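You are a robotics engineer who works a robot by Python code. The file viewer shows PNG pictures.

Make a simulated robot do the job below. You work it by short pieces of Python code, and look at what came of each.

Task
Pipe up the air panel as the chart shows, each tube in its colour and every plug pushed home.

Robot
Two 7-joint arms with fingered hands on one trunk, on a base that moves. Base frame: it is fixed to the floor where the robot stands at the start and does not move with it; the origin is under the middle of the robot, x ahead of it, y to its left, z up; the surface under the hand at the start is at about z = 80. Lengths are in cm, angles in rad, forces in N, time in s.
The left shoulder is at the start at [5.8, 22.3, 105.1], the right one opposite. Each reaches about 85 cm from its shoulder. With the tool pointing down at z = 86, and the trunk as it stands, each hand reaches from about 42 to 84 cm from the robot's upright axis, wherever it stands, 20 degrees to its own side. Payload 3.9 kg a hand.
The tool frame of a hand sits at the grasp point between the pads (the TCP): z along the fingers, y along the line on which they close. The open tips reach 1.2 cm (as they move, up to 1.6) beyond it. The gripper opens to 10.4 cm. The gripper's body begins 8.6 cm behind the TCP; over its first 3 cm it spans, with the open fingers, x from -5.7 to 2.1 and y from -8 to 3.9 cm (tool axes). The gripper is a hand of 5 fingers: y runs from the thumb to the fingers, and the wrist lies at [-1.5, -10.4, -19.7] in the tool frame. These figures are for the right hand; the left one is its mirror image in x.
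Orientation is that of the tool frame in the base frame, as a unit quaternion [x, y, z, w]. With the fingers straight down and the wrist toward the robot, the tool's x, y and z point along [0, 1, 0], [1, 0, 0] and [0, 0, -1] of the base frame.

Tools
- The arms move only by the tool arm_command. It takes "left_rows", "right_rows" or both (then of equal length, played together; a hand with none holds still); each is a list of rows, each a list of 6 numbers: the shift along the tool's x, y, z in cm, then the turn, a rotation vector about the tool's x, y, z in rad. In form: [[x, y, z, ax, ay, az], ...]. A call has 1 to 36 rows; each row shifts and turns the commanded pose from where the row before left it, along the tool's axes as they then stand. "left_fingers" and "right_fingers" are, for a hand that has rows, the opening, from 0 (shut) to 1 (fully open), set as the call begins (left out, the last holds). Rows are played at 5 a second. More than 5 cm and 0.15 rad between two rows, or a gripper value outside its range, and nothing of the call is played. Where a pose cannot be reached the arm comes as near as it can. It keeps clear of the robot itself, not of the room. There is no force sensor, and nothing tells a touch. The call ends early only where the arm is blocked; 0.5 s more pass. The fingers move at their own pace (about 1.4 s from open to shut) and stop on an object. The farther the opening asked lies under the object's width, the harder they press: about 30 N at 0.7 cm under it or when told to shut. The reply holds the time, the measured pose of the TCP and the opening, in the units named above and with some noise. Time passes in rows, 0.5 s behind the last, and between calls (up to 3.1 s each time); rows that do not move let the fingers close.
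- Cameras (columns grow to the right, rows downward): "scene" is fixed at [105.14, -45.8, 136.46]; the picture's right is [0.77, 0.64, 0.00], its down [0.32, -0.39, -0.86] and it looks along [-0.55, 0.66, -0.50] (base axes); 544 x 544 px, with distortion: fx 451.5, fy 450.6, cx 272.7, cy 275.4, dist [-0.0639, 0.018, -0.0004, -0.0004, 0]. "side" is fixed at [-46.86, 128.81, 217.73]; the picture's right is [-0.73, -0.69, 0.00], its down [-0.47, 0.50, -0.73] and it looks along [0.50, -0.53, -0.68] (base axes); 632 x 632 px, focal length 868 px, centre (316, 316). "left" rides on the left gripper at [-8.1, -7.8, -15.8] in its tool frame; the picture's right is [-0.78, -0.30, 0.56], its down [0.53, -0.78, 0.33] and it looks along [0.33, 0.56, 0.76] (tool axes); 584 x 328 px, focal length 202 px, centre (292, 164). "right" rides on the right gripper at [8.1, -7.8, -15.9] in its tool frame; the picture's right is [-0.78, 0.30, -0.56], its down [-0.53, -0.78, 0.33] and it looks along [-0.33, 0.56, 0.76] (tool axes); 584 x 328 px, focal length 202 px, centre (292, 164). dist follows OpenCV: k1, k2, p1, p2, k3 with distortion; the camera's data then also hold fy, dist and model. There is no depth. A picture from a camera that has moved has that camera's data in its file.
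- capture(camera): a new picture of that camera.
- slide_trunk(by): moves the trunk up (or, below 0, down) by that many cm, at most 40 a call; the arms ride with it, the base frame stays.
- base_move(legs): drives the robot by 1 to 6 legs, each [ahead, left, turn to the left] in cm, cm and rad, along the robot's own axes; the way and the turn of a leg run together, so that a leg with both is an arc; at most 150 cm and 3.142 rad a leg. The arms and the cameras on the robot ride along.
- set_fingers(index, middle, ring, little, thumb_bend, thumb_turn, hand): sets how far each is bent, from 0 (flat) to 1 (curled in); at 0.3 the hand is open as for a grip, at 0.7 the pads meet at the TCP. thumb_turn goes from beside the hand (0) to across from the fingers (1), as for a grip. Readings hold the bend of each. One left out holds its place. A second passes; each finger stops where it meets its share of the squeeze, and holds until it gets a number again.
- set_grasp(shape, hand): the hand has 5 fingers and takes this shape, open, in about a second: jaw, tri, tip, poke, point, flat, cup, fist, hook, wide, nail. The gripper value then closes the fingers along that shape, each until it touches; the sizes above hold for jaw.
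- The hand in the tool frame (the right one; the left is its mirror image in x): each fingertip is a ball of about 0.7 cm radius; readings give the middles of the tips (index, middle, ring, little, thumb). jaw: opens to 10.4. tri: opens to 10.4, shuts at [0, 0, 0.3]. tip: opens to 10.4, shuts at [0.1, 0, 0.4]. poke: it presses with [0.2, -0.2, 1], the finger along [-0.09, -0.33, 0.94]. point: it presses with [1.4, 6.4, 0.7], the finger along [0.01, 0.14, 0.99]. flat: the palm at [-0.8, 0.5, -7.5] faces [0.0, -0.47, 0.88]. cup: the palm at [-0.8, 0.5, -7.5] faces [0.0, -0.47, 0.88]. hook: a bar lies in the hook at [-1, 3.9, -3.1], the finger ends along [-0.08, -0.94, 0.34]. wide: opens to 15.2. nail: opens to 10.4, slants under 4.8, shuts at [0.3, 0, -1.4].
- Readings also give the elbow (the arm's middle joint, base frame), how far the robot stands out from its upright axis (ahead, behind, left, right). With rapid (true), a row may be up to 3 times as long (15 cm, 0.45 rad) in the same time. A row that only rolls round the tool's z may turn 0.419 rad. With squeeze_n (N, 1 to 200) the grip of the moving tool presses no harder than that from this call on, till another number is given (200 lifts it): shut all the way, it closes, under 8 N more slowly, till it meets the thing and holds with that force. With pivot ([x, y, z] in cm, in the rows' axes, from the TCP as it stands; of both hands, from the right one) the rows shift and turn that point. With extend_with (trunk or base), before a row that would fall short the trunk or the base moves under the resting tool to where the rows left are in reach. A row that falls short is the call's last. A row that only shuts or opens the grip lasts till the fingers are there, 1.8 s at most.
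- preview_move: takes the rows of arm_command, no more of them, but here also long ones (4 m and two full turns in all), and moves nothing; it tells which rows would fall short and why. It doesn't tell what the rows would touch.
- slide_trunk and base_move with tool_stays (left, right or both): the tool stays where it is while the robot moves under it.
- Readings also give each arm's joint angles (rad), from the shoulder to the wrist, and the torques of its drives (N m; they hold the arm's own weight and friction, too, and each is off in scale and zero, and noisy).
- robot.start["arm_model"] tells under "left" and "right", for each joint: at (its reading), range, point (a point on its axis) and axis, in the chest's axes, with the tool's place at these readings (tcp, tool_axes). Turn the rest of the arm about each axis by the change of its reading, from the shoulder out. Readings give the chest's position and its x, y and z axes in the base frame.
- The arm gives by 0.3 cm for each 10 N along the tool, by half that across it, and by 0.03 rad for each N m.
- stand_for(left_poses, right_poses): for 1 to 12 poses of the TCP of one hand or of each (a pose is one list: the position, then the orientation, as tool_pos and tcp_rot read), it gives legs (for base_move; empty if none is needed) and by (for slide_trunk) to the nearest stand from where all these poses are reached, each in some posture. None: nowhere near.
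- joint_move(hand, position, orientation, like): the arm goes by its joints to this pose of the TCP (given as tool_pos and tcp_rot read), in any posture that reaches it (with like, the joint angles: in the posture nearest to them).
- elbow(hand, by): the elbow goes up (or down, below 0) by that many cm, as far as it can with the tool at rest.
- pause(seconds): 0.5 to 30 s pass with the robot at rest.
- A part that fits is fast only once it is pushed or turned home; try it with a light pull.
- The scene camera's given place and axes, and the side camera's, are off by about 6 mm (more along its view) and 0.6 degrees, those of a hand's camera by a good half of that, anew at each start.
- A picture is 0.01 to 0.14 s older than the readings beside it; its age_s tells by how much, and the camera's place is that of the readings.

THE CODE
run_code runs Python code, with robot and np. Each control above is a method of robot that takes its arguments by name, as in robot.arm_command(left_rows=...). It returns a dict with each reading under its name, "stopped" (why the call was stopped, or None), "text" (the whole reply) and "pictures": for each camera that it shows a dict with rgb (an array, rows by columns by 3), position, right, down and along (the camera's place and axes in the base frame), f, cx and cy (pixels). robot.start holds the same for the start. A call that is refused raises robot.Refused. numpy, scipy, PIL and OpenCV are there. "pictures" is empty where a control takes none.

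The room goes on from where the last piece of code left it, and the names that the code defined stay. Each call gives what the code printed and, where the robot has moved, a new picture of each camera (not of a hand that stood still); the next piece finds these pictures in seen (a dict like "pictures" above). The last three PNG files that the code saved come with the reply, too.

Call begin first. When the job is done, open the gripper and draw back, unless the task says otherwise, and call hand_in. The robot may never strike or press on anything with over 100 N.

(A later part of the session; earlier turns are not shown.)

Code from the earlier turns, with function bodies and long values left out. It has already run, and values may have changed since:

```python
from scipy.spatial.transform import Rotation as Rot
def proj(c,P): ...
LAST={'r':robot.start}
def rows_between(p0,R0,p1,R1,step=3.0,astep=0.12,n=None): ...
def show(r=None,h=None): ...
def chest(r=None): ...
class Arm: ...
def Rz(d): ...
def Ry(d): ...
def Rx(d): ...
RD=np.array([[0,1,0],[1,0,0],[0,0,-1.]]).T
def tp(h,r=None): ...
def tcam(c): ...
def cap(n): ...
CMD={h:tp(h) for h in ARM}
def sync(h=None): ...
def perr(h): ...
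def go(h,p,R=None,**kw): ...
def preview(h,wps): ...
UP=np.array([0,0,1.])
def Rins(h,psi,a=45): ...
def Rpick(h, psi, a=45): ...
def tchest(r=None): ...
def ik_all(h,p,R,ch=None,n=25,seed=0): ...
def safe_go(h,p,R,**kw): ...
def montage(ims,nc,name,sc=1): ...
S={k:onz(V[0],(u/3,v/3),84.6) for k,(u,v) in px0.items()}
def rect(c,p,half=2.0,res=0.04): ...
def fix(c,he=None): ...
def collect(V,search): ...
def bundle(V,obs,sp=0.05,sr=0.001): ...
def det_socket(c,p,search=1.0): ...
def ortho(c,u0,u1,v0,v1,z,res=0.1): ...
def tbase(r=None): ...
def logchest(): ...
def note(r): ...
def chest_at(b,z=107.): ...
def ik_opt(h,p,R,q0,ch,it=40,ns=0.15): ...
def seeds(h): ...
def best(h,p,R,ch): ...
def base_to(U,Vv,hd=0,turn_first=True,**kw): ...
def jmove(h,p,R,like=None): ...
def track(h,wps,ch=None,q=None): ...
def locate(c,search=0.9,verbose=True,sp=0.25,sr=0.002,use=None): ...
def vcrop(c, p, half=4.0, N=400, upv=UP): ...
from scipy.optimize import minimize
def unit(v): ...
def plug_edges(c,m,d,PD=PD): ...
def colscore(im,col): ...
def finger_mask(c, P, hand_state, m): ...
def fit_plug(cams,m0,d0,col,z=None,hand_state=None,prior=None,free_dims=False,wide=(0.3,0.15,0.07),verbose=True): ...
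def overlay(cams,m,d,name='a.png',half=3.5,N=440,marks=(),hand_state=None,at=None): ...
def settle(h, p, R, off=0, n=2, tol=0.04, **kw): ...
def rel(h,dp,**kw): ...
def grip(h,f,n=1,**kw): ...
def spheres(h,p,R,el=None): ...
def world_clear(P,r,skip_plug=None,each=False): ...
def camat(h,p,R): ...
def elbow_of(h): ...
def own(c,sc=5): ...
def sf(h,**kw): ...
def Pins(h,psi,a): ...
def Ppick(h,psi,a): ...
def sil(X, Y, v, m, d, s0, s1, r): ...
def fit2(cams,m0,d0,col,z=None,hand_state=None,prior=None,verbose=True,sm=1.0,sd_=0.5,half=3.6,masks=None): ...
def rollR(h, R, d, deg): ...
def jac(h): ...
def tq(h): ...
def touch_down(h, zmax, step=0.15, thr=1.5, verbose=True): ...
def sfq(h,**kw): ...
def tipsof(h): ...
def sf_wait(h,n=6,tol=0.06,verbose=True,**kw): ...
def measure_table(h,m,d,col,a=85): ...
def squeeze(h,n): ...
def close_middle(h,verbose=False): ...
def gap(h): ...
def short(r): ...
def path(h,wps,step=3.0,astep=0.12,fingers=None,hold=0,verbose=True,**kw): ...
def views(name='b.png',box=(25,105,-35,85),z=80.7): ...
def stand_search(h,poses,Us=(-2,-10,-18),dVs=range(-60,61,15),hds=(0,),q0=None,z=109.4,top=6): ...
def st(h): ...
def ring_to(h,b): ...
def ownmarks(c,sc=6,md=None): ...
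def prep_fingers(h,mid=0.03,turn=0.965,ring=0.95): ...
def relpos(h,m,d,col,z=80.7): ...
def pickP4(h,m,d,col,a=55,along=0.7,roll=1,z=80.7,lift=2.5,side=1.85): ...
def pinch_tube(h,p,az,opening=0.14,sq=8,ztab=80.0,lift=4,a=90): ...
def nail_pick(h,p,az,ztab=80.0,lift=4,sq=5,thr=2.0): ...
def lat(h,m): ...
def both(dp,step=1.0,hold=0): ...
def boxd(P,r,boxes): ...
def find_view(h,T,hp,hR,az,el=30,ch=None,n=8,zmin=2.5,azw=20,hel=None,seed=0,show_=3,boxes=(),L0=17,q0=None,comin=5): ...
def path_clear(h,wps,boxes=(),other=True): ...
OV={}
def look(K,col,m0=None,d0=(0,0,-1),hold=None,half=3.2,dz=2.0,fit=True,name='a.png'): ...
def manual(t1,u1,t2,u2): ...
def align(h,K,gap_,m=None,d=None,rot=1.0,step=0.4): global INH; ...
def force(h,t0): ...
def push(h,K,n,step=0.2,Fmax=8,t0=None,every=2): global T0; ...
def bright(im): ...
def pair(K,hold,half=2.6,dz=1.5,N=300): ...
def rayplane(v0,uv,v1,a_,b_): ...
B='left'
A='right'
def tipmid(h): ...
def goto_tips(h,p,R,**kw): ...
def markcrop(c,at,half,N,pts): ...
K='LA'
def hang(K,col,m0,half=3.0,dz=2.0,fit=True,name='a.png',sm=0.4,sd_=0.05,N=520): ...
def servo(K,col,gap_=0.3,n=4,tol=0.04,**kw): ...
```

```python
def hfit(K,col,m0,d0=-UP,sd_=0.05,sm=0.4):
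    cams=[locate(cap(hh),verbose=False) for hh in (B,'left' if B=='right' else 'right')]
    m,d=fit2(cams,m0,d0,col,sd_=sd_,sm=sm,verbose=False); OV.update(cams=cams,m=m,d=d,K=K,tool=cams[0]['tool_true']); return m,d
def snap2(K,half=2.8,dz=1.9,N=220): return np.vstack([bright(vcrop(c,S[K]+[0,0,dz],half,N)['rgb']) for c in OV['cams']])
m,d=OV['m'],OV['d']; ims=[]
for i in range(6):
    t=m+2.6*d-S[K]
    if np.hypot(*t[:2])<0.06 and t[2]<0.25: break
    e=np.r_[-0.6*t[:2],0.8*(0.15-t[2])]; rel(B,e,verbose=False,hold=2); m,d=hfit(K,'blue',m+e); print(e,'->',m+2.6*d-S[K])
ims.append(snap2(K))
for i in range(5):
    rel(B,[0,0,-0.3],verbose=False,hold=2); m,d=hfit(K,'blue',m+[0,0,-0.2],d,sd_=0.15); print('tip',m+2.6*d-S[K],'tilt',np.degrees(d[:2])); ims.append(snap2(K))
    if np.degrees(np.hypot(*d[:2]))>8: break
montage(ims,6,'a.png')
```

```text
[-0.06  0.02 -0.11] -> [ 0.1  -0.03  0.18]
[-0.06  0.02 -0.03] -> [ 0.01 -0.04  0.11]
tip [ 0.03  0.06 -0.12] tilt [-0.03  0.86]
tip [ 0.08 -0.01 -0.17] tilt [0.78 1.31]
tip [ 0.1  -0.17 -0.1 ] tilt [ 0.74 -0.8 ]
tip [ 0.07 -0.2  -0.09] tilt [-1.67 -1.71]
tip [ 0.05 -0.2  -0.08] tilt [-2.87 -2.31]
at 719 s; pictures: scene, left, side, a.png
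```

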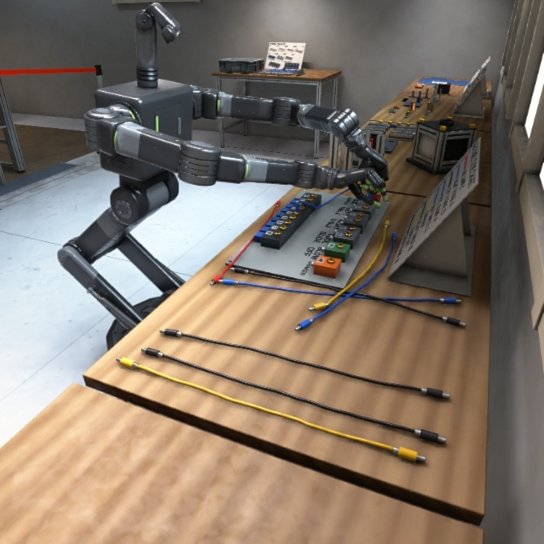

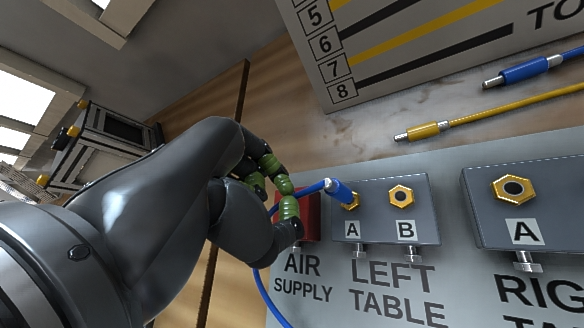

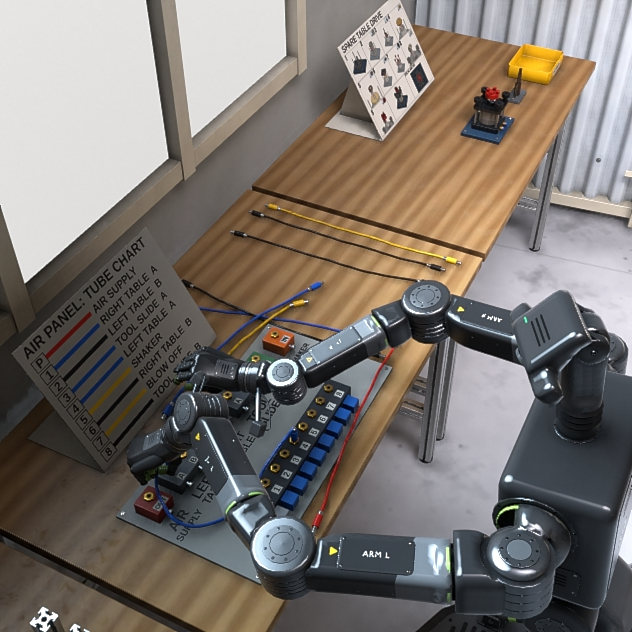

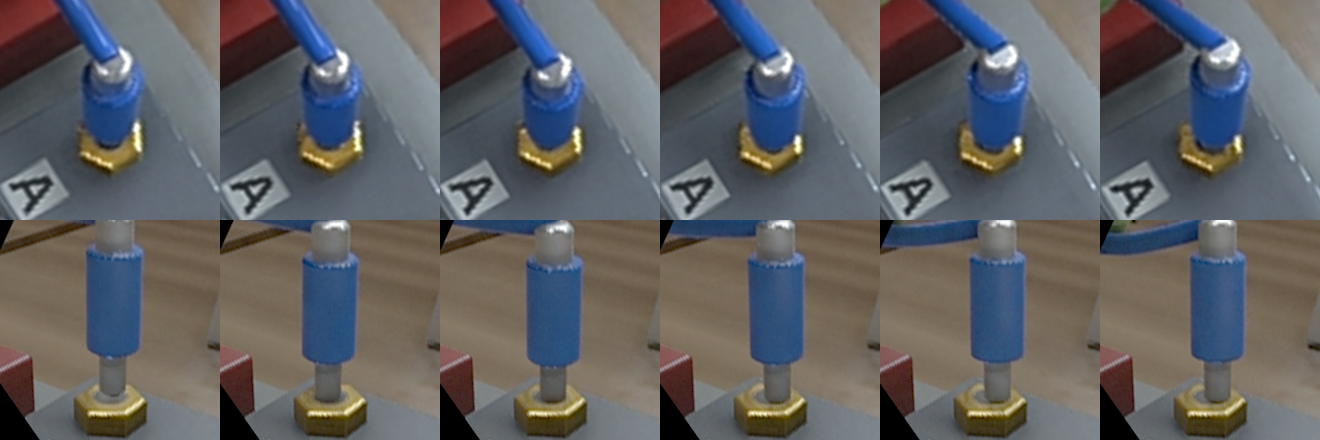

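```python
def zoom2(K,N=220): return np.vstack([bright(vcrop(OV['cams'][0],S[K]+[0,0,1.6],1.7,N)['rgb']),bright(vcrop(OV['cams'][1],S[K]+[0,0,0.5],1.2,N)['rgb'])])
ims=[zoom2(K)]
rel(B,[0,0,1.6],step=0.4,verbose=False,hold=3); m,d=hfit(K,'blue',S[K]+[0,0,2.9]); print(m+2.6*d-S[K])
for i in range(10):
    t=m+2.6*d-S[K]
    if np.hypot(*t[:2])<0.035 and t[2]<0.08: break
    e=np.r_[-0.5*t[:2],0.7*(0.02-t[2])]; rel(B,e,verbose=False,hold=2); m,d=hfit(K,'blue',m+e); print(e,'->',m+2.6*d-S[K],np.degrees(d[:2]))
ims.append(zoom2(K))
for i in range(4):
    rel(B,[0,0,-0.12],verbose=False,hold=2); m,d=hfit(K,'blue',m+[0,0,-0.1],d,sd_=0.15); print('tip',m+2.6*d-S[K],'tilt',np.degrees(d[:2]),'tool',OV['tool'][0]); ims.append(zoom2(K))
montage(ims,6,'a.png')
```

```text
[0.18 0.15 0.38]
[-0.09 -0.07 -0.25] -> [0.09 0.   0.13] [0.96 1.29]
[-0.05 -0.   -0.07] -> [ 0.01 -0.06  0.17] [0.45 0.8 ]
[-0.01  0.03 -0.11] -> [-0.05  0.06 -0.01] [0.49 0.88]
[ 0.03 -0.03  0.02] -> [-0.01 -0.14  0.07] [0.71 0.89]
[ 0.01  0.07 -0.04] -> [-0.01 -0.01  0.01] [0.25 0.46]
tip [ 0.1   0.15 -0.11] tilt [1.54 2.53] tool [62.76 64.09 88.35]
tip [ 0.07  0.06 -0.21] tilt [0.55 0.83] tool [62.64 64.03 88.24]
tip [ 0.46  0.12 -0.09] tilt [5.45 1.88] tool [62.52 64.14 88.3 ]
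tip [ 0.46  0.12 -0.1 ] tilt [4.59 1.19] tool [62.55 64.16 88.28]
at 732 s; pictures: scene, left, side, a.png
```

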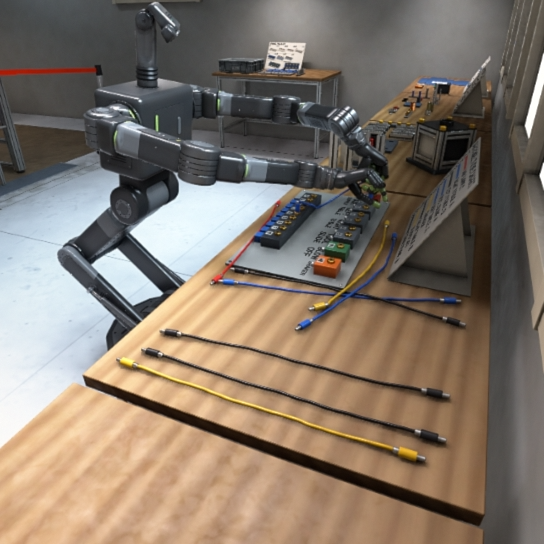

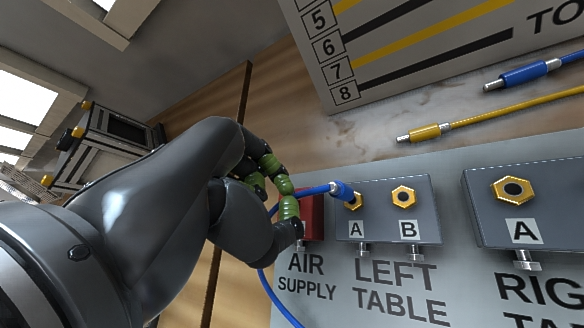

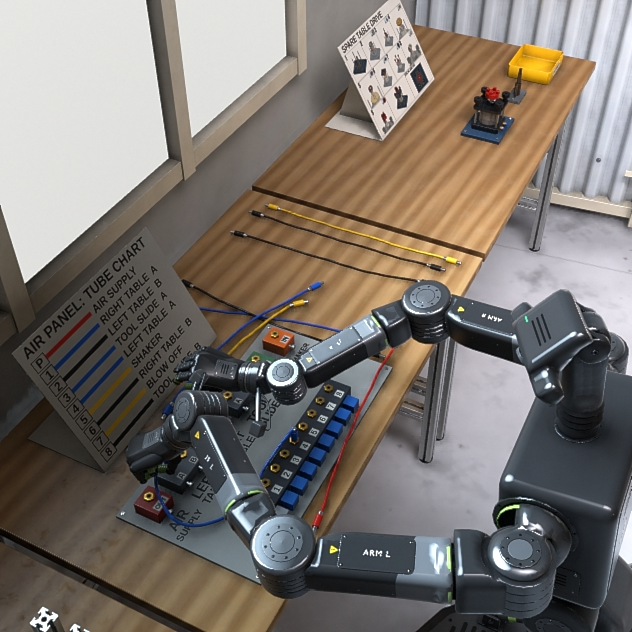

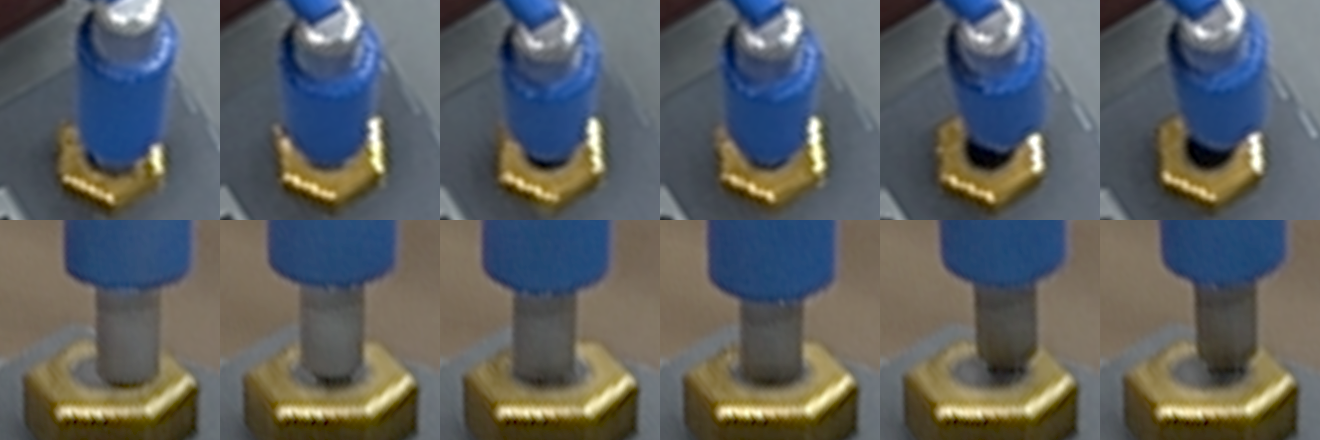

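```python
rel(B,[0,0,2.0],step=0.5,verbose=False,hold=3); m,d=hfit(K,'blue',S[K]+[0,0,4.3]); p,R=OV['tool']; print('tip',m+2.6*d-S[K]); 
hinge=m-2.0*d; print('hinge in B',R.T@(hinge-p), 'tipmid',tipmid(B))
FD=unit([-0.09,-0.33,0.94]); PT=np.array([0.26,0.03,0.34])
def mir(h,v): return np.array(v,float)*([-1,1,1] if h=='left' else [1,1,1])
def Rroll(h,az,phi):
    # vertical nail hand, index side toward az, leaning toward its thumb side by phi
    return Ppick(h,az,90)@Rx(-phi)
def seg_clear(a_,b_,P,r):
    d_=b_-a_; t=np.clip((P-a_)@d_/(d_@d_),0,1); return (np.linalg.norm(P-a_-t[:,None]*d_,axis=1)-r).min()
def poke_search(K,Bh,az,stub,phis=(0,20,35),ch=None,n=5,seed=0,show_=4,taz=None,boxes=()):
    Ah='left' if Bh=='right' else 'right'; ch=ch or tchest(); out=[]; rng=np.random.default_rng(seed); top=S[K]+[0,0,4.0]
    taz=az if taz is None else taz
    for phi in phis:
        RB=Rroll(Bh,az,phi); pinch=top-stub*np.array([np.cos(np.radians(taz)),np.sin(np.radians(taz)),0]); pB=pinch-RB@mir(Bh,[0.3,-0.25,-0.8])
        qB,mB,eB=ik_opt(Bh,pB,RB,LAST['r'][Bh+'_joint angles'],ch); PB,rB=spheres(Bh,pB,RB,eB); cB=camat(Bh,pB,RB)['position']; PB=PB[2:]; rB=rB[2:]
        def mk(x):
            R=Rot.from_rotvec([x[0],x[1],0]).as_matrix()@Rz(np.degrees(x[2]))@RD@Rx(-19); return top+[0,0,0.7]-R@mir(Ah,PT),R
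        def cost(x,det=False):
            p,R=mk(x); P,r=spheres(Ah,p,R); P=P[2:]; r=r[2:]; tilt=np.degrees(np.arccos(-(R@mir(Ah,FD))[2]))
            co=(np.linalg.norm(P[:,None]-PB[None],axis=2)-r[:,None]-rB[None]).min(); cw=world_clear(P,r); cA=camat(Ah,p,R)['position']; T=S[K]+[0,0,1.5]
            vb=seg_clear(cB,T,P,r); va=seg_clear(cA,T,PB,rB); ua,ub=unit(cA-T),unit(cB-T); daz=np.degrees(np.arccos(unit(ua[:2])@unit(ub[:2])))
            sg=1 if Ah=='right' else -1; wr=P[18]; sh=ch[0]+ch[1]@np.array([3.85,-22.3*sg,0]); hd=R@np.array([0,.6,.8])
            J=(tilt/15)**2+(max(0,2.5-co)*1.5)**2+max(0,2-cw)**2+max(0,1-vb)**2+max(0,1-va)**2+(max(0,abs(daz-90)-25)/15)**2+1.5*(1-hd@unit(wr-sh))**2
            return dict(tilt=tilt,co=co,cw=cw,vb=vb,va=va,daz=daz,elA=np.degrees(np.arcsin(ua[2])),elB=np.degrees(np.arcsin(ub[2])),yaw=np.degrees(x[2]),J=J) if det else J
        for i in range(n):
            x=minimize(cost,np.r_[rng.normal(0,0.2,2),rng.uniform(-1.8,1.8)],method='BFGS',options=dict(maxiter=50,eps=1e-4)).x; p,R=mk(x)
            q,mg,el=ik_opt(Ah,p,R,LAST['r'][Ah+'_joint angles'],ch); dd=cost(x,True); out.append((dd['J']+10*max(0,0.3-mg)+10*max(0,0.3-mB)+max(0,92-el[2])/3+max(0,92-eB[2])/3,phi,pB,RB,p,R,x,mg,mB,q,dd))
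    out.sort(key=lambda t:t[0]); last=None; k=0
    for t in out:
        key=(t[1],round(t[10]['yaw']/10))
        if key==last: continue
        last=key; k+=1; print(round(float(t[0]),2),'phi',t[1],'x',t[6],'mA',round(float(t[7]),2),'mB',round(float(t[8]),2),t[9],{k_:round(float(v),1) for k_,v in t[10].items()})
        if k>=show_: break
    return out
print(Rroll('left',-90,30)[:,2], (RD@Rx(-19))@FD)
for az in (-65,-85):
    print(az); res=poke_search(K,'left',az,4.3,phis=(0,20,35,45),taz=-86,show_=5)
```

```text
tip [-0.06 -0.12  1.48]
hinge in B [-4.01 -1.52 -0.83] tipmid [-0.34 -0.28 -1.4 ]
[ 0.5   0.   -0.87] [-0.01 -0.09 -1.  ]
-65
5.28 phi 0 x [ 0.38 -0.34  0.13] mA 0.34 mB 0.77 [ 1.5  -0.06 -1.69  1.04 -0.03 -0.85  1.98] {'tilt': 25.5, 'co': 2.0, 'cw': 3.5, 'vb': -0.4, 'va': 2.4, 'daz': 62.3, 'elA': 34.7, 'elB': 67.9, 'yaw': 7.7, 'J': 5.3}
7.64 phi 0 x [ 0.6  -0.33  0.07] mA 0.38 mB 0.77 [ 1.46 -0.03 -1.67  1.06 -0.14 -0.81  2.26] {'tilt': 34.7, 'co': 2.4, 'cw': 3.3, 'vb': -0.4, 'va': 2.7, 'daz': 55.6, 'elA': 37.0, 'elB': 67.9, 'yaw': 4.2, 'J': 7.6}
11.31 phi 45 x [-0.01  0.48  0.48] mA -0.31 mB 0.61 [ 1.66 -0.4  -1.42  0.03  1.61 -1.01  0.03] {'tilt': 26.0, 'co': 2.1, 'cw': 5.1, 'vb': 2.8, 'va': 0.4, 'daz': 49.7, 'elA': 70.6, 'elB': 27.3, 'yaw': 27.4, 'J': 5.2}
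12.0 phi 35 x [0.07 0.54 0.41] mA -0.33 mB 0.67 [ 1.66 -0.4  -1.42  0.03  1.62 -1.03  0.12] {'tilt': 29.4, 'co': 2.1, 'cw': 5.0, 'vb': 2.0, 'va': 0.4, 'daz': 51.5, 'elA': 74.1, 'elB': 37.0, 'yaw': 23.6, 'J': 5.7}
12.51 phi 45 x [0.02 0.56 0.41] mA -0.36 mB 0.61 [ 1.66 -0.4  -1.43  0.03  1.61 -1.07  0.13] {'tilt': 30.7, 'co': 2.1, 'cw': 4.9, 'vb': 3.0, 'va': 0.2, 'daz': 57.5, 'elA': 74.5, 'elB': 27.3, 'yaw': 23.5, 'J': 5.9}
-85
9.33 phi 0 x [ 0.31 -0.44 -0.12] mA 0.2 mB 0.9 [ 1.46 -0.2  -1.67  0.91 -0.05 -1.11  2.04] {'tilt': 27.4, 'co': 2.2, 'cw': 3.4, 'vb': -0.9, 'va': 2.2, 'daz': 48.5, 'elA': 34.0, 'elB': 64.5, 'yaw': -6.7, 'J': 8.3}
10.1 phi 45 x [0.2  0.28 0.09] mA -0.2 mB 0.84 [ 1.66 -0.4  -1.43  0.14  1.16 -0.86  0.71] {'tilt': 16.9, 'co': 2.0, 'cw': 5.5, 'vb': 2.4, 'va': 0.4, 'daz': 40.0, 'elA': 63.5, 'elB': 25.2, 'yaw': 5.1, 'J': 5.0}
11.37 phi 35 x [0.19 0.44 0.09] mA -0.34 mB 0.89 [ 1.66 -0.25 -1.52  0.43  1.28 -1.01  0.81] {'tilt': 25.7, 'co': 2.2, 'cw': 5.1, 'vb': 2.2, 'va': 0.5, 'daz': 48.2, 'elA': 70.6, 'elB': 34.3, 'yaw': 5.2, 'J': 4.9}
11.42 phi 45 x [0.29 0.23 1.53] mA -0.44 mB 0.84 [ 1.6  -0.04 -1.77  0.43 -0.08  1.05  1.76] {'tilt': 17.7, 'co': 1.8, 'cw': 3.9, 'vb': 3.4, 'va': 4.4, 'daz': 52.5, 'elA': 38.9, 'elB': 25.2, 'yaw': 87.4, 'J': 4.0}
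11.42 phi 35 x [0.17 0.45 0.11] mA -0.35 mB 0.89 [ 1.66 -0.24 -1.52  0.43  1.29 -1.02  0.78] {'tilt': 25.8, 'co': 2.2, 'cw': 5.1, 'vb': 2.2, 'va': 0.5, 'daz': 49.0, 'elA': 70.5, 'elB': 34.3, 'yaw': 6.3, 'J': 4.9}
at 734 s; pictures: scene, left, side
```

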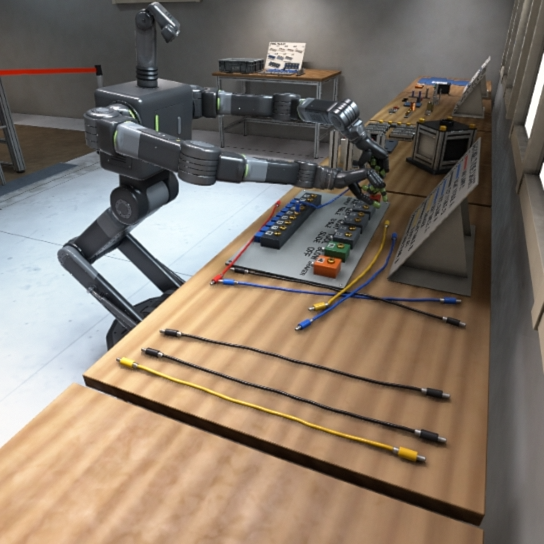

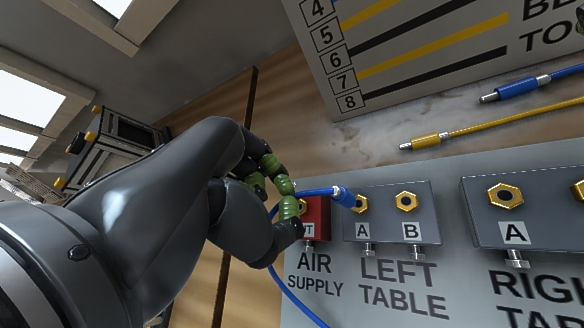

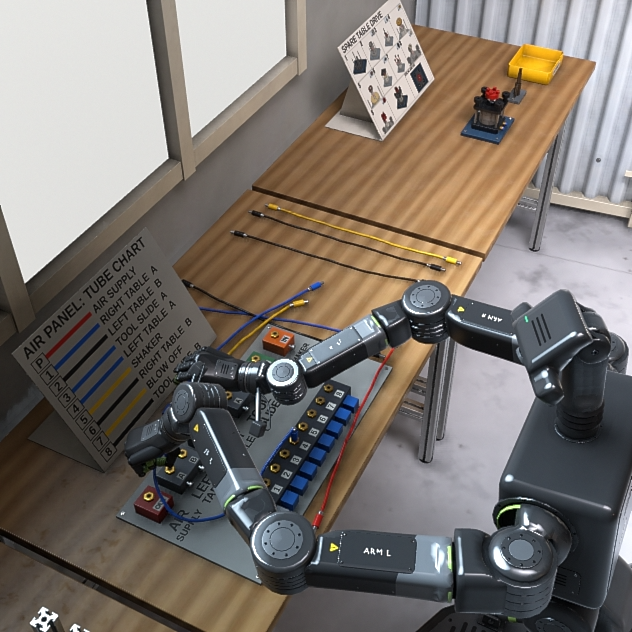

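```python
def RBof(h,az,phi,pit):
    # phi: lean toward the thumb side; pit: lean away from the plug (index side up)
    return Ppick(h,az,90-pit)@Rx(-phi)
def RAof(x): return Rot.from_rotvec([x[0],x[1],0]).as_matrix()@Rz(np.degrees(x[2]))@RD@Rx(-19)
def duo_eval(K,Bh,RB,RA,stub,taz,ch,ik=False,qs=None,boxes=()):
    Ah='left' if Bh=='right' else 'right'; top=S[K]+[0,0,4.0]
    pinch=top-stub*np.array([np.cos(np.radians(taz)),np.sin(np.radians(taz)),0]); pB=pinch-RB@mir(Bh,[0.3,-0.25,-0.8]); pA=top+[0,0,0.7]-RA@mir(Ah,PT)
    eA=eB=None; o={}
    if ik:
        qB,mB,eB=ik_opt(Bh,pB,RB,LAST['r'][Bh+'_joint angles'],ch); qA,mA,eA=ik_opt(Ah,pA,RA,LAST['r'][Ah+'_joint angles'],ch); o=dict(mA=mA,mB=mB,ez=min(eA[2],eB[2]),qA=qA,qB=qB,pA=pA,pB=pB)
    PB,rB=spheres(Bh,pB,RB,eB); P,r=spheres(Ah,pA,RA,eA); PB,rB,P,r=PB[2:],rB[2:],P[2:],r[2:]
    cB=camat(Bh,pB,RB)['position']; cA=camat(Ah,pA,RA)['position']; T=S[K]+[0,0,1.5]
    tilt=np.degrees(np.arccos(-(RA@mir(Ah,FD))[2])); co=(np.linalg.norm(P[:,None]-PB[None],axis=2)-r[:,None]-rB[None]).min(); cw=min(world_clear(P,r),world_clear(PB,rB))
    vb=seg_clear(cB,T,P,r); va=seg_clear(cA,T,PB,rB); ua,ub=unit(cA-T),unit(cB-T); daz=np.degrees(np.arccos(np.clip(unit(ua[:2])@unit(ub[:2]),-1,1))); ang=np.degrees(np.arccos(ua@ub)); w=0
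    for hh,R_,wr in ((Ah,RA,P[18]),(Bh,RB,PB[18])):
        sg=1 if hh=='right' else -1; sh=ch[0]+ch[1]@np.array([3.85,-22.3*sg,0]); w+=1.0*(1-R_@np.array([0,.6,.8])@unit(wr-sh))**2+(max(0,np.linalg.norm(wr-sh)-56)/2)**2
    elA,elB=np.degrees(np.arcsin([ua[2],ub[2]]))
    J=(tilt/15)**2+(max(0,2.5-co)*1.5)**2+max(0,2.5-cw)**2+max(0,1.2-vb)**2+max(0,1.2-va)**2+(max(0,abs(daz-90)-25)/15)**2+w+(max(0,min(elA,elB)-35)/10)**2
    o.update(tilt=tilt,co=co,cw=cw,vb=vb,va=va,daz=daz,elA=elA,elB=elB,J=J); return o
def duo_search(K,Bh,az,stub,base,taz=None,n=8,seed=0,show_=4):
    ch=chest_at(base,109.4); rng=np.random.default_rng(seed); taz=az if taz is None else taz; out=[]
    f=lambda x:duo_eval(K,Bh,RBof(Bh,az+x[5]*57.3,x[3]*57.3,x[4]*57.3),RAof(x),stub,taz,ch)['J']+(x[3]/0.9)**2+(x[4]/0.4)**2+(x[5]/0.25)**2
    for i in range(n):
        so=minimize(f,np.r_[rng.normal(0,0.2,2),rng.uniform(-1.8,1.8),rng.uniform(0,0.7),0.1,0],method='BFGS',options=dict(maxiter=60,eps=1e-4)); x=so.x
        o=duo_eval(K,Bh,RBof(Bh,az+x[5]*57.3,x[3]*57.3,x[4]*57.3),RAof(x),stub,taz,ch,ik=True); out.append((so.fun+10*max(0,0.3-o['mA'])+10*max(0,0.3-o['mB'])+max(0,92-o['ez'])/3,x,o))
    out.sort(key=lambda t:t[0]); last=None;k=0
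    for t in out:
        if last is not None and np.abs(t[1]-last).max()<0.1: continue
        last=t[1];k+=1; print(round(float(t[0]),2),np.degrees(t[1]).round(),{k_:round(float(v),1) for k_,v in t[2].items() if np.ndim(v)==0},t[2]['qA'],t[2]['qB'])
        if k>=show_: break
    return out
import time; t_=time.time()
res=duo_search(K,'left',-70,4.3,[-2,58,0],taz=-86,n=14); print(time.time()-t_)
```

```text
2.18 [ 10.  -1.  66. -12.  21.  -2.] {'mA': 0.8, 'mB': 0.8, 'ez': 106.9, 'tilt': 9.4, 'co': 3.1, 'cw': 2.9, 'vb': 0.9, 'va': 5.1, 'daz': 62.4, 'elA': 40.3, 'elB': 78.0, 'J': 1.3} [ 1.63  0.41 -1.71  1.09 -0.54  0.53  2.05] [ 1.67  0.44 -1.59  1.29  1.26 -1.05  1.34]
2.27 [ 10.  -4.  44. -18.  23.  -0.] {'mA': 0.9, 'mB': 0.8, 'ez': 105.7, 'tilt': 9.5, 'co': 3.5, 'cw': 2.5, 'vb': 0.8, 'va': 4.6, 'daz': 63.2, 'elA': 40.7, 'elB': 79.6, 'J': 1.2} [ 1.59  0.49 -1.64  1.42  1.1  -0.32  0.52] [ 1.66  0.43 -1.58  1.22  1.39 -1.06  1.24]
3.59 [10. 16. -3. 42. 21. -3.] {'mA': 0.6, 'mB': 0.5, 'ez': 102.4, 'tilt': 17.3, 'co': 2.3, 'cw': 1.4, 'vb': 1.6, 'va': 1.0, 'daz': 57.1, 'elA': 63.3, 'elB': 36.8, 'J': 3.2} [ 1.7   0.22 -1.62  1.27  0.99 -1.15  1.34] [ 1.49  0.37 -1.75  1.64 -0.04 -1.51  2.17]
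60.72 [-57.  -7.  39.  24. -51.   2.] {'mA': 0.4, 'mB': 0.3, 'ez': 106.2, 'tilt': 62.2, 'co': -3.1, 'cw': 3.2, 'vb': 3.7, 'va': 0.5, 'daz': 87.0, 'elA': 28.1, 'elB': 12.1, 'J': 89.7} [ 1.69 -0.05 -1.67  1.1   0.78 -1.35  0.18] [ 1.62 -0.13 -1.87  0.94  0.5  -1.75  0.97]
6.7231245040893555
at 734 s; pictures: none, as the robot has not moved
```

```python
ch=chest_at([-2,58,0],109.4)
for phi,pit,xa in [(0,20,(10,-3,55)),(0,20,(15,-5,60)),(-10,20,(10,-3,55)),(0,25,(10,-3,60)),(10,25,(10,0,70)),(0,15,(15,-5,60)),(0,20,(15,0,75))]:
    o=duo_eval(K,'left',RBof('left',-70,phi,pit),RAof(np.radians(xa)),4.3,-86,ch,ik=True); print(phi,pit,xa,{k_:round(float(v),1) for k_,v in o.items() if np.ndim(v)==0},o['qA'],o['qB'])
```

```text
0 20 (10, -3, 55) {'mA': 0.6, 'mB': 0.9, 'ez': 108.1, 'tilt': 9.7, 'co': 3.4, 'cw': 3.5, 'vb': 1.7, 'va': 4.4, 'daz': 26.2, 'elA': 40.2, 'elB': 70.4, 'J': 7.6} [ 1.77  0.43 -1.96  1.28 -0.39  0.2   2.14] [ 1.66  0.46 -1.63  1.47  0.92 -1.11  1.65]
0 20 (15, -5, 60) {'mA': 0.8, 'mB': 0.9, 'ez': 106.5, 'tilt': 15.3, 'co': 3.4, 'cw': 3.5, 'vb': 1.7, 'va': 4.7, 'daz': 32.4, 'elA': 35.6, 'elB': 70.4, 'J': 6.0} [ 1.62  0.47 -1.76  1.22 -0.34  0.32  1.9 ] [ 1.66  0.46 -1.63  1.47  0.92 -1.11  1.65]
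-10 20 (10, -3, 55) {'mA': 0.6, 'mB': 0.8, 'ez': 108.5, 'tilt': 9.7, 'co': 3.3, 'cw': 3.1, 'vb': 1.0, 'va': 4.7, 'daz': 41.4, 'elA': 40.2, 'elB': 77.4, 'J': 3.5} [ 1.77  0.43 -1.96  1.28 -0.39  0.2   2.14] [ 1.67  0.44 -1.6   1.33  1.18 -1.08  1.43]
0 25 (10, -3, 60) {'mA': 0.7, 'mB': 0.9, 'ez': 107.4, 'tilt': 10.2, 'co': 3.4, 'cw': 3.3, 'vb': 1.8, 'va': 4.6, 'daz': 41.5, 'elA': 39.6, 'elB': 69.1, 'J': 3.4} [ 1.69  0.44 -1.82  1.21 -0.52  0.34  2.12] [ 1.63  0.5  -1.62  1.5   0.89 -1.03  1.71]
10 25 (10, 0, 70) {'mA': 0.8, 'mB': 0.9, 'ez': 106.2, 'tilt': 9.2, 'co': 3.3, 'cw': 3.4, 'vb': 2.3, 'va': 4.5, 'daz': 41.2, 'elA': 40.7, 'elB': 62.3, 'J': 4.1} [ 1.61  0.37 -1.66  0.98 -0.52  0.67  1.97] [ 1.61  0.49 -1.64  1.6   0.62 -1.12  1.91]
0 15 (15, -5, 60) {'mA': 0.8, 'mB': 0.8, 'ez': 106.5, 'tilt': 15.3, 'co': 3.1, 'cw': 3.5, 'vb': 1.2, 'va': 4.6, 'daz': 20.3, 'elA': 35.6, 'elB': 71.0, 'J': 10.2} [ 1.62  0.47 -1.76  1.22 -0.34  0.32  1.9 ] [ 1.68  0.41 -1.64  1.42  0.95 -1.17  1.6 ]
0 20 (15, 0, 75) {'mA': 0.7, 'mB': 0.9, 'ez': 104.8, 'tilt': 14.2, 'co': 3.2, 'cw': 3.5, 'vb': 1.6, 'va': 4.9, 'daz': 47.7, 'elA': 36.7, 'elB': 70.4, 'J': 5.0} [ 1.56  0.34 -1.63  0.86 -0.35  0.8   1.76] [ 1.66  0.46 -1.63  1.47  0.92 -1.11  1.65]
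at 734 s; pictures: none, as the robot has not moved
```

```python
RA=RAof(np.radians([15,0,70])); RB=RBof('left',-70,-5,22)
wps=[(CMD[A][0]+[-6,-8,9],CMD[A][1]),([54,28,104],RAof(np.radians([10,0,35])))]
path_clear(A,wps); path(A,wps)
note(robot.set_grasp(shape='poke',hand=A)); st(A)
rel(B,[0,0,2.5],step=0.8,verbose=False)
base_to(-2,58,tool_stays='left')
pin=CMD[B][0]+CMD[B][1]@mir(B,[0.3,-0.25,-0.8]); print('pinch',pin)
go(B,pin-RB@mir(B,[0.3,-0.25,-0.8]),RB,astep=0.05,hold=2)
pA=S[K]+[0,0,4.7]-RA@mir(A,PT)
wps=[(pA+[0,-8,9],RA)]; path_clear(A,wps)
```

```text
to [63.09 36.73 99.74] joint margin/world/other/boxes [0.71 6.29 6.99 9.  ] q [ 1.64  0.54 -1.58  1.59  0.07 -0.85  1.19]
  to [ 54.  28. 104.] joint margin/world/other/boxes [ 0.83 14.42 13.76  9.  ] q [ 1.77  0.91 -1.42  1.62  1.59 -0.7   0.2 ]
right at [ 53.83  27.87 104.04] err [-0.17 -0.13  0.04] [-0.11 -0.35  0.07] w 0.76 q [ 2.21  0.88 -2.04  1.64  1.94 -0.41  0.09]
t 740.8 w 0.01 I [0.2  0.58 0.51] M [-0.84 -0.41 -4.48] R [-2.5  -0.75 -5.02] T [ 1.   -0.08 -3.87]
base [-1.64 57.97] -0.1
pinch [62.42 63.86 93.31]
left at [62.58 63.83 92.38] err [-0.02 -0.07 -0.06] [-0.16  0.15  0.06] w 0.0 q [ 1.53  0.44 -1.24  1.45  0.93 -1.32  1.43]
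  to [63.03 51.51 98.59] joint margin/world/other/boxes [ 0.73 11.92  9.07  9.  ] q [ 1.46  0.52 -1.05  1.07  2.14 -0.99 -0.9 ]
at 749 s; pictures: scene, right, left, side
```

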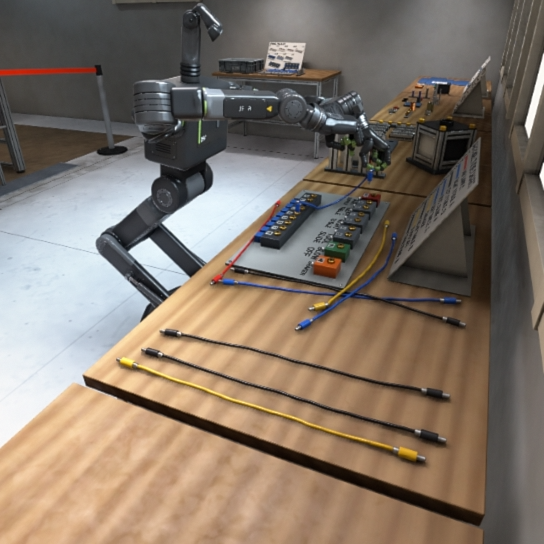

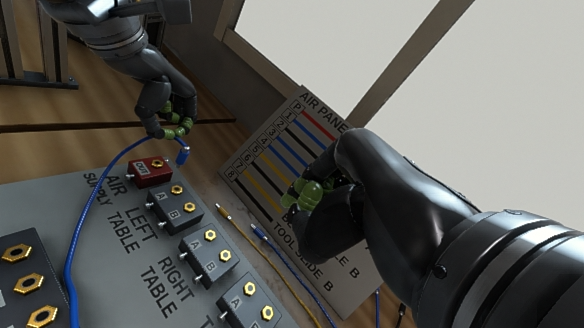

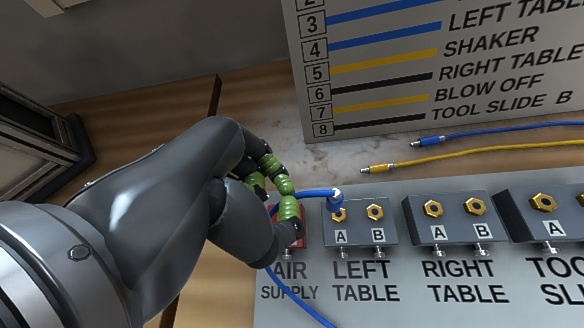

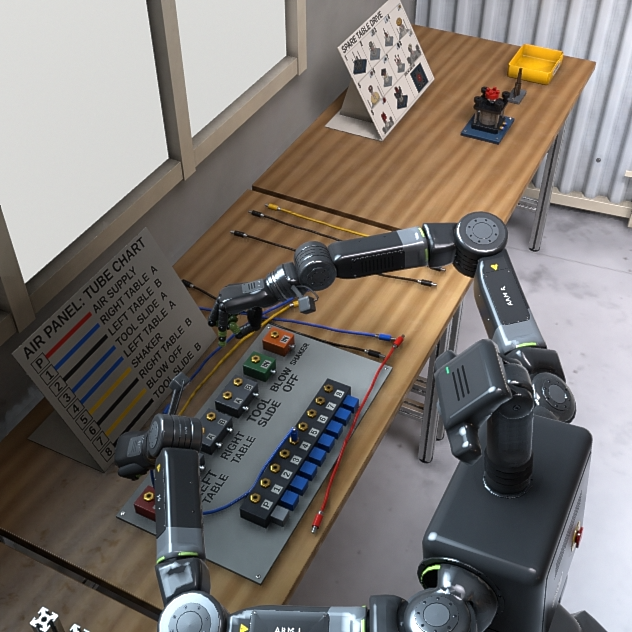

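```python
go(A,pA+[0,-8,9],RA)
p,R=tp(B); m0=p+R@np.array([-4.01,-1.52,-0.83])+[0,0,-2.0]
m,d=hfit(K,'blue',m0,sm=1.0); print(m-m0, m+2.6*d-S[K])
e=S[K]+[0,0,1.0]-(m+2.6*d); rel(B,e,step=0.6,hold=2)
PT=np.array([0.2,0.58,0.51]); pA=S[K]+[0,0,4.7]-RA@mir(A,PT)
wps=[(pA+[0,-2.5,4.5],RA),(pA+[0,0,2],RA)]; path_clear(A,wps)
path(A,wps[:1],step=1.5,hold=2)
m,d=hang(K,'blue',m+e,dz=3,half=4)
```

```text
right at [62.96 51.57 98.49] err [-0.07  0.06 -0.1 ] [ 0.08 -0.21 -0.23] w 0.01 q [ 1.61  0.58 -1.37  1.1   2.45 -0.87 -1.02]
[-0.22 -0.   -0.39] [-0.56  0.33  5.28]
left at [63.27 63.51 88.21] err [ 0.11 -0.05  0.05] [-0.08  0.07  0.08] w 0.0 q [ 1.48  0.42 -1.29  1.42  0.88 -1.24  1.45]
  to [62.78 56.52 93.94] joint margin/world/other/boxes [0.69 7.27 5.03 9.  ] q [ 1.43  0.46 -1.16  1.09  2.18 -0.84 -0.94]
  to [62.78 59.02 91.44] joint margin/world/other/boxes [0.66 4.77 2.61 9.  ] q [ 1.41  0.41 -1.22  1.06  2.2  -0.78 -0.98]
right at [62.62 56.55 93.89] err [-0.16  0.04 -0.05] [ 0.08 -0.21 -0.23] w 0.01 q [ 1.52  0.5  -1.37  1.12  2.39 -0.75 -1.02]
tip-socket [0.02 0.07 1.12] tilt [ 1.42 -0.83] offs [array([-0.05,  0.07,  0.13]), array([-0.12, -0.05,  0.11])]
at 760 s; pictures: scene, right, left, side, a.png
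```

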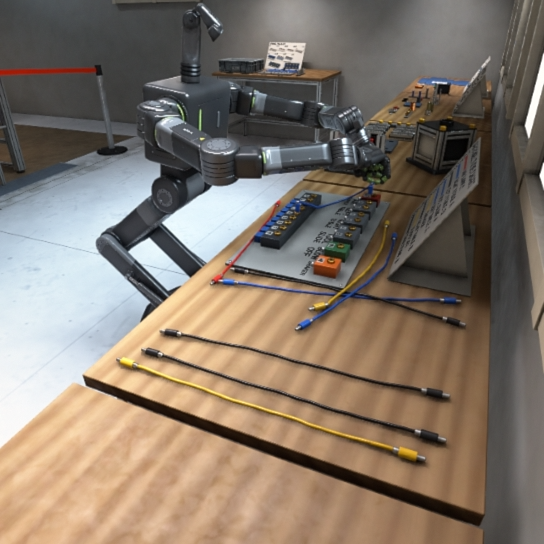

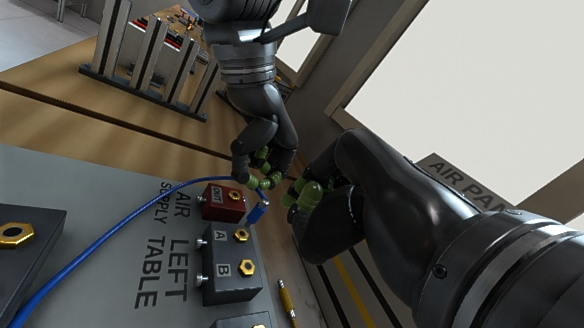

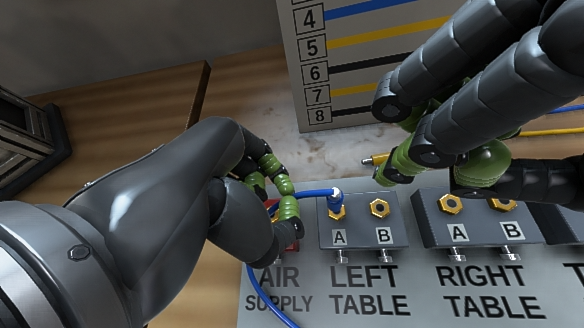

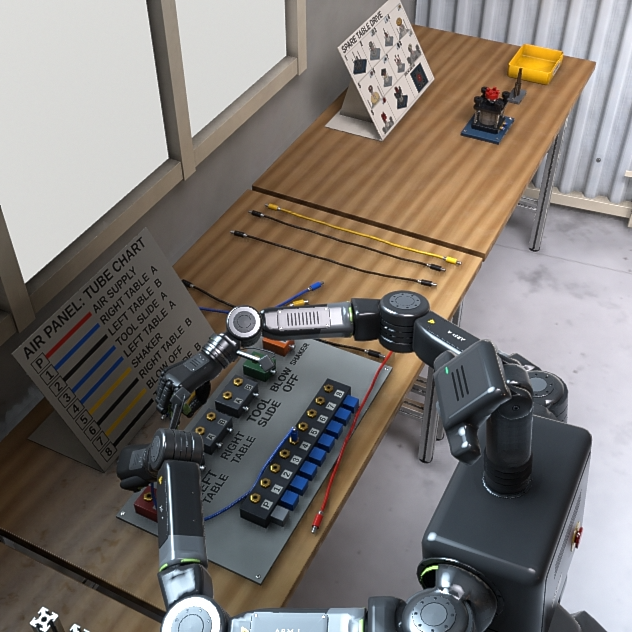

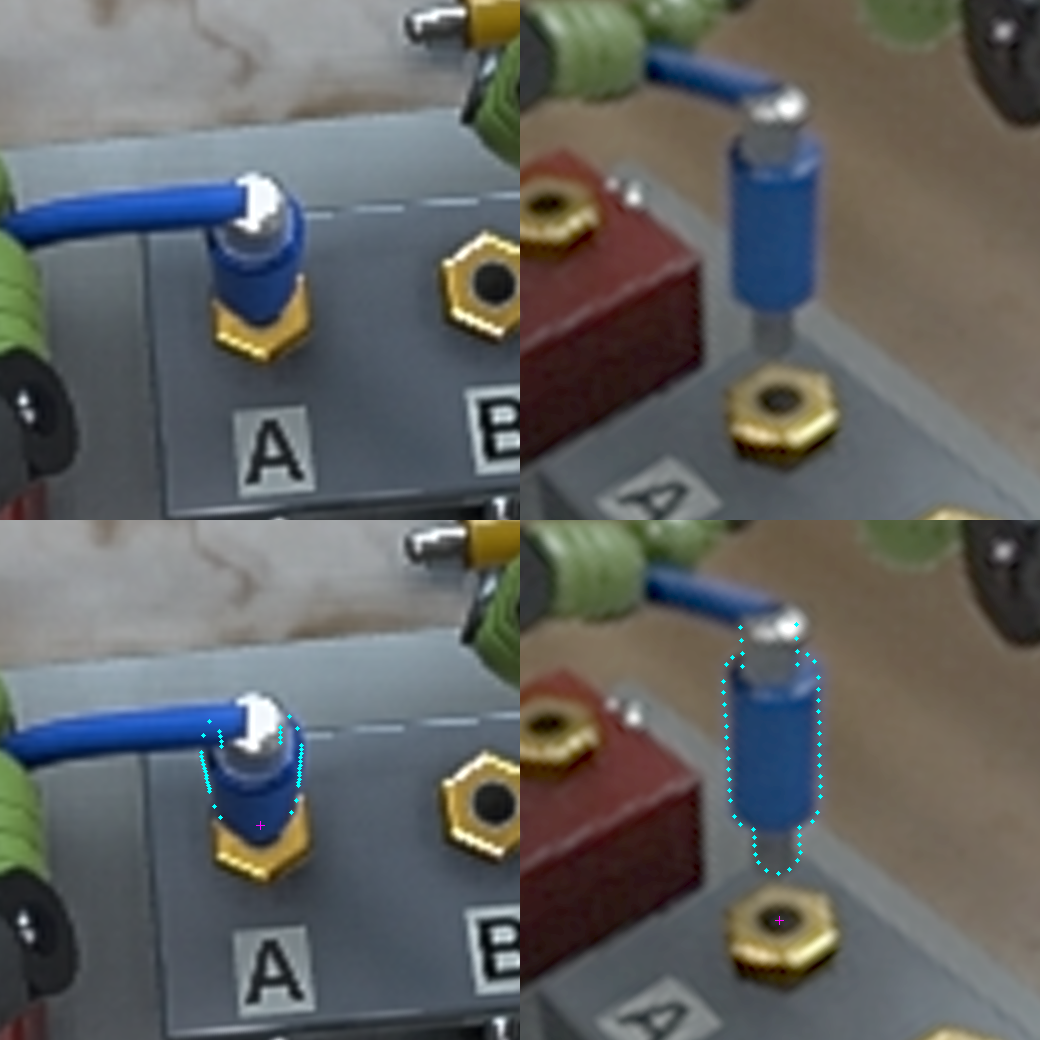

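```python
def tube_masks(cams,m0,pin,half=3.6):
    out=[]; hg=m0+[0,0,2.0]
    for c in cams:
        v=vcrop(c,m0,half,120); a_,b_=proj(v,[hg,pin])/120; u=unit(b_-a_); n=np.array([-u[1],u[0]])*0.42/(2*half)
        out.append([[a_+n,b_+1.6*n,b_-1.6*n,a_-n]])
    return out
def hfit(K,col,m0,d0=-UP,sd_=0.004,sm=0.4):
    cams=[locate(cap(hh),verbose=False) for hh in (B,'left' if B=='right' else 'right')]; p,R=cams[0]['tool_true']; pin=p+R@mir(B,[0.3,-0.25,-0.8]); m,d=m0,d0
    for it in range(2): m,d=fit2(cams,m,d0,col,sd_=sd_,sm=sm,verbose=False,masks=tube_masks(cams,m,pin))
    OV.update(cams=cams,m=m,d=d,K=K,tool=(p,R)); return m,d
def tipA():
    c=OV['cams'][1]; p,R=c['tool_true']; return p+R@c['tips'][0]
m,d=hfit(K,'blue',m); print(m+2.6*d-S[K],np.degrees(d[:2]),'A tip',tipA()-S[K])
e=S[K]+[0,0,0.4]-(m+2.6*d); rel(B,e,verbose=False,hold=1)
rel(A,S[K]+[0,0,4.8+0.7+1.2]-tipA(),step=1.0,hold=1)
m,d=hfit(K,'blue',m+e); print(m+2.6*d-S[K],np.degrees(d[:2]),'A tip',tipA()-S[K])
overlay(OV['cams'],m,d,marks=[S[K],tipA()],at=S[K]+[0,0,3.2],half=4.2,N=520)
```

```text
[-0.03  0.1   1.15] [0.05 0.01] A tip [-0.49 -3.09  9.15]
right at [63.22 59.39 91.48] err [-0.05 -0.22 -0.01] [ 0.08 -0.21 -0.23] w 0.01 q [ 1.49  0.42 -1.39  1.06  2.4  -0.71 -1.06]
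[0.1  0.   0.55] [0.06 0.03] A tip [ 0.25 -0.18  6.81]
at 763 s; pictures: scene, right, left, side, a.png
```

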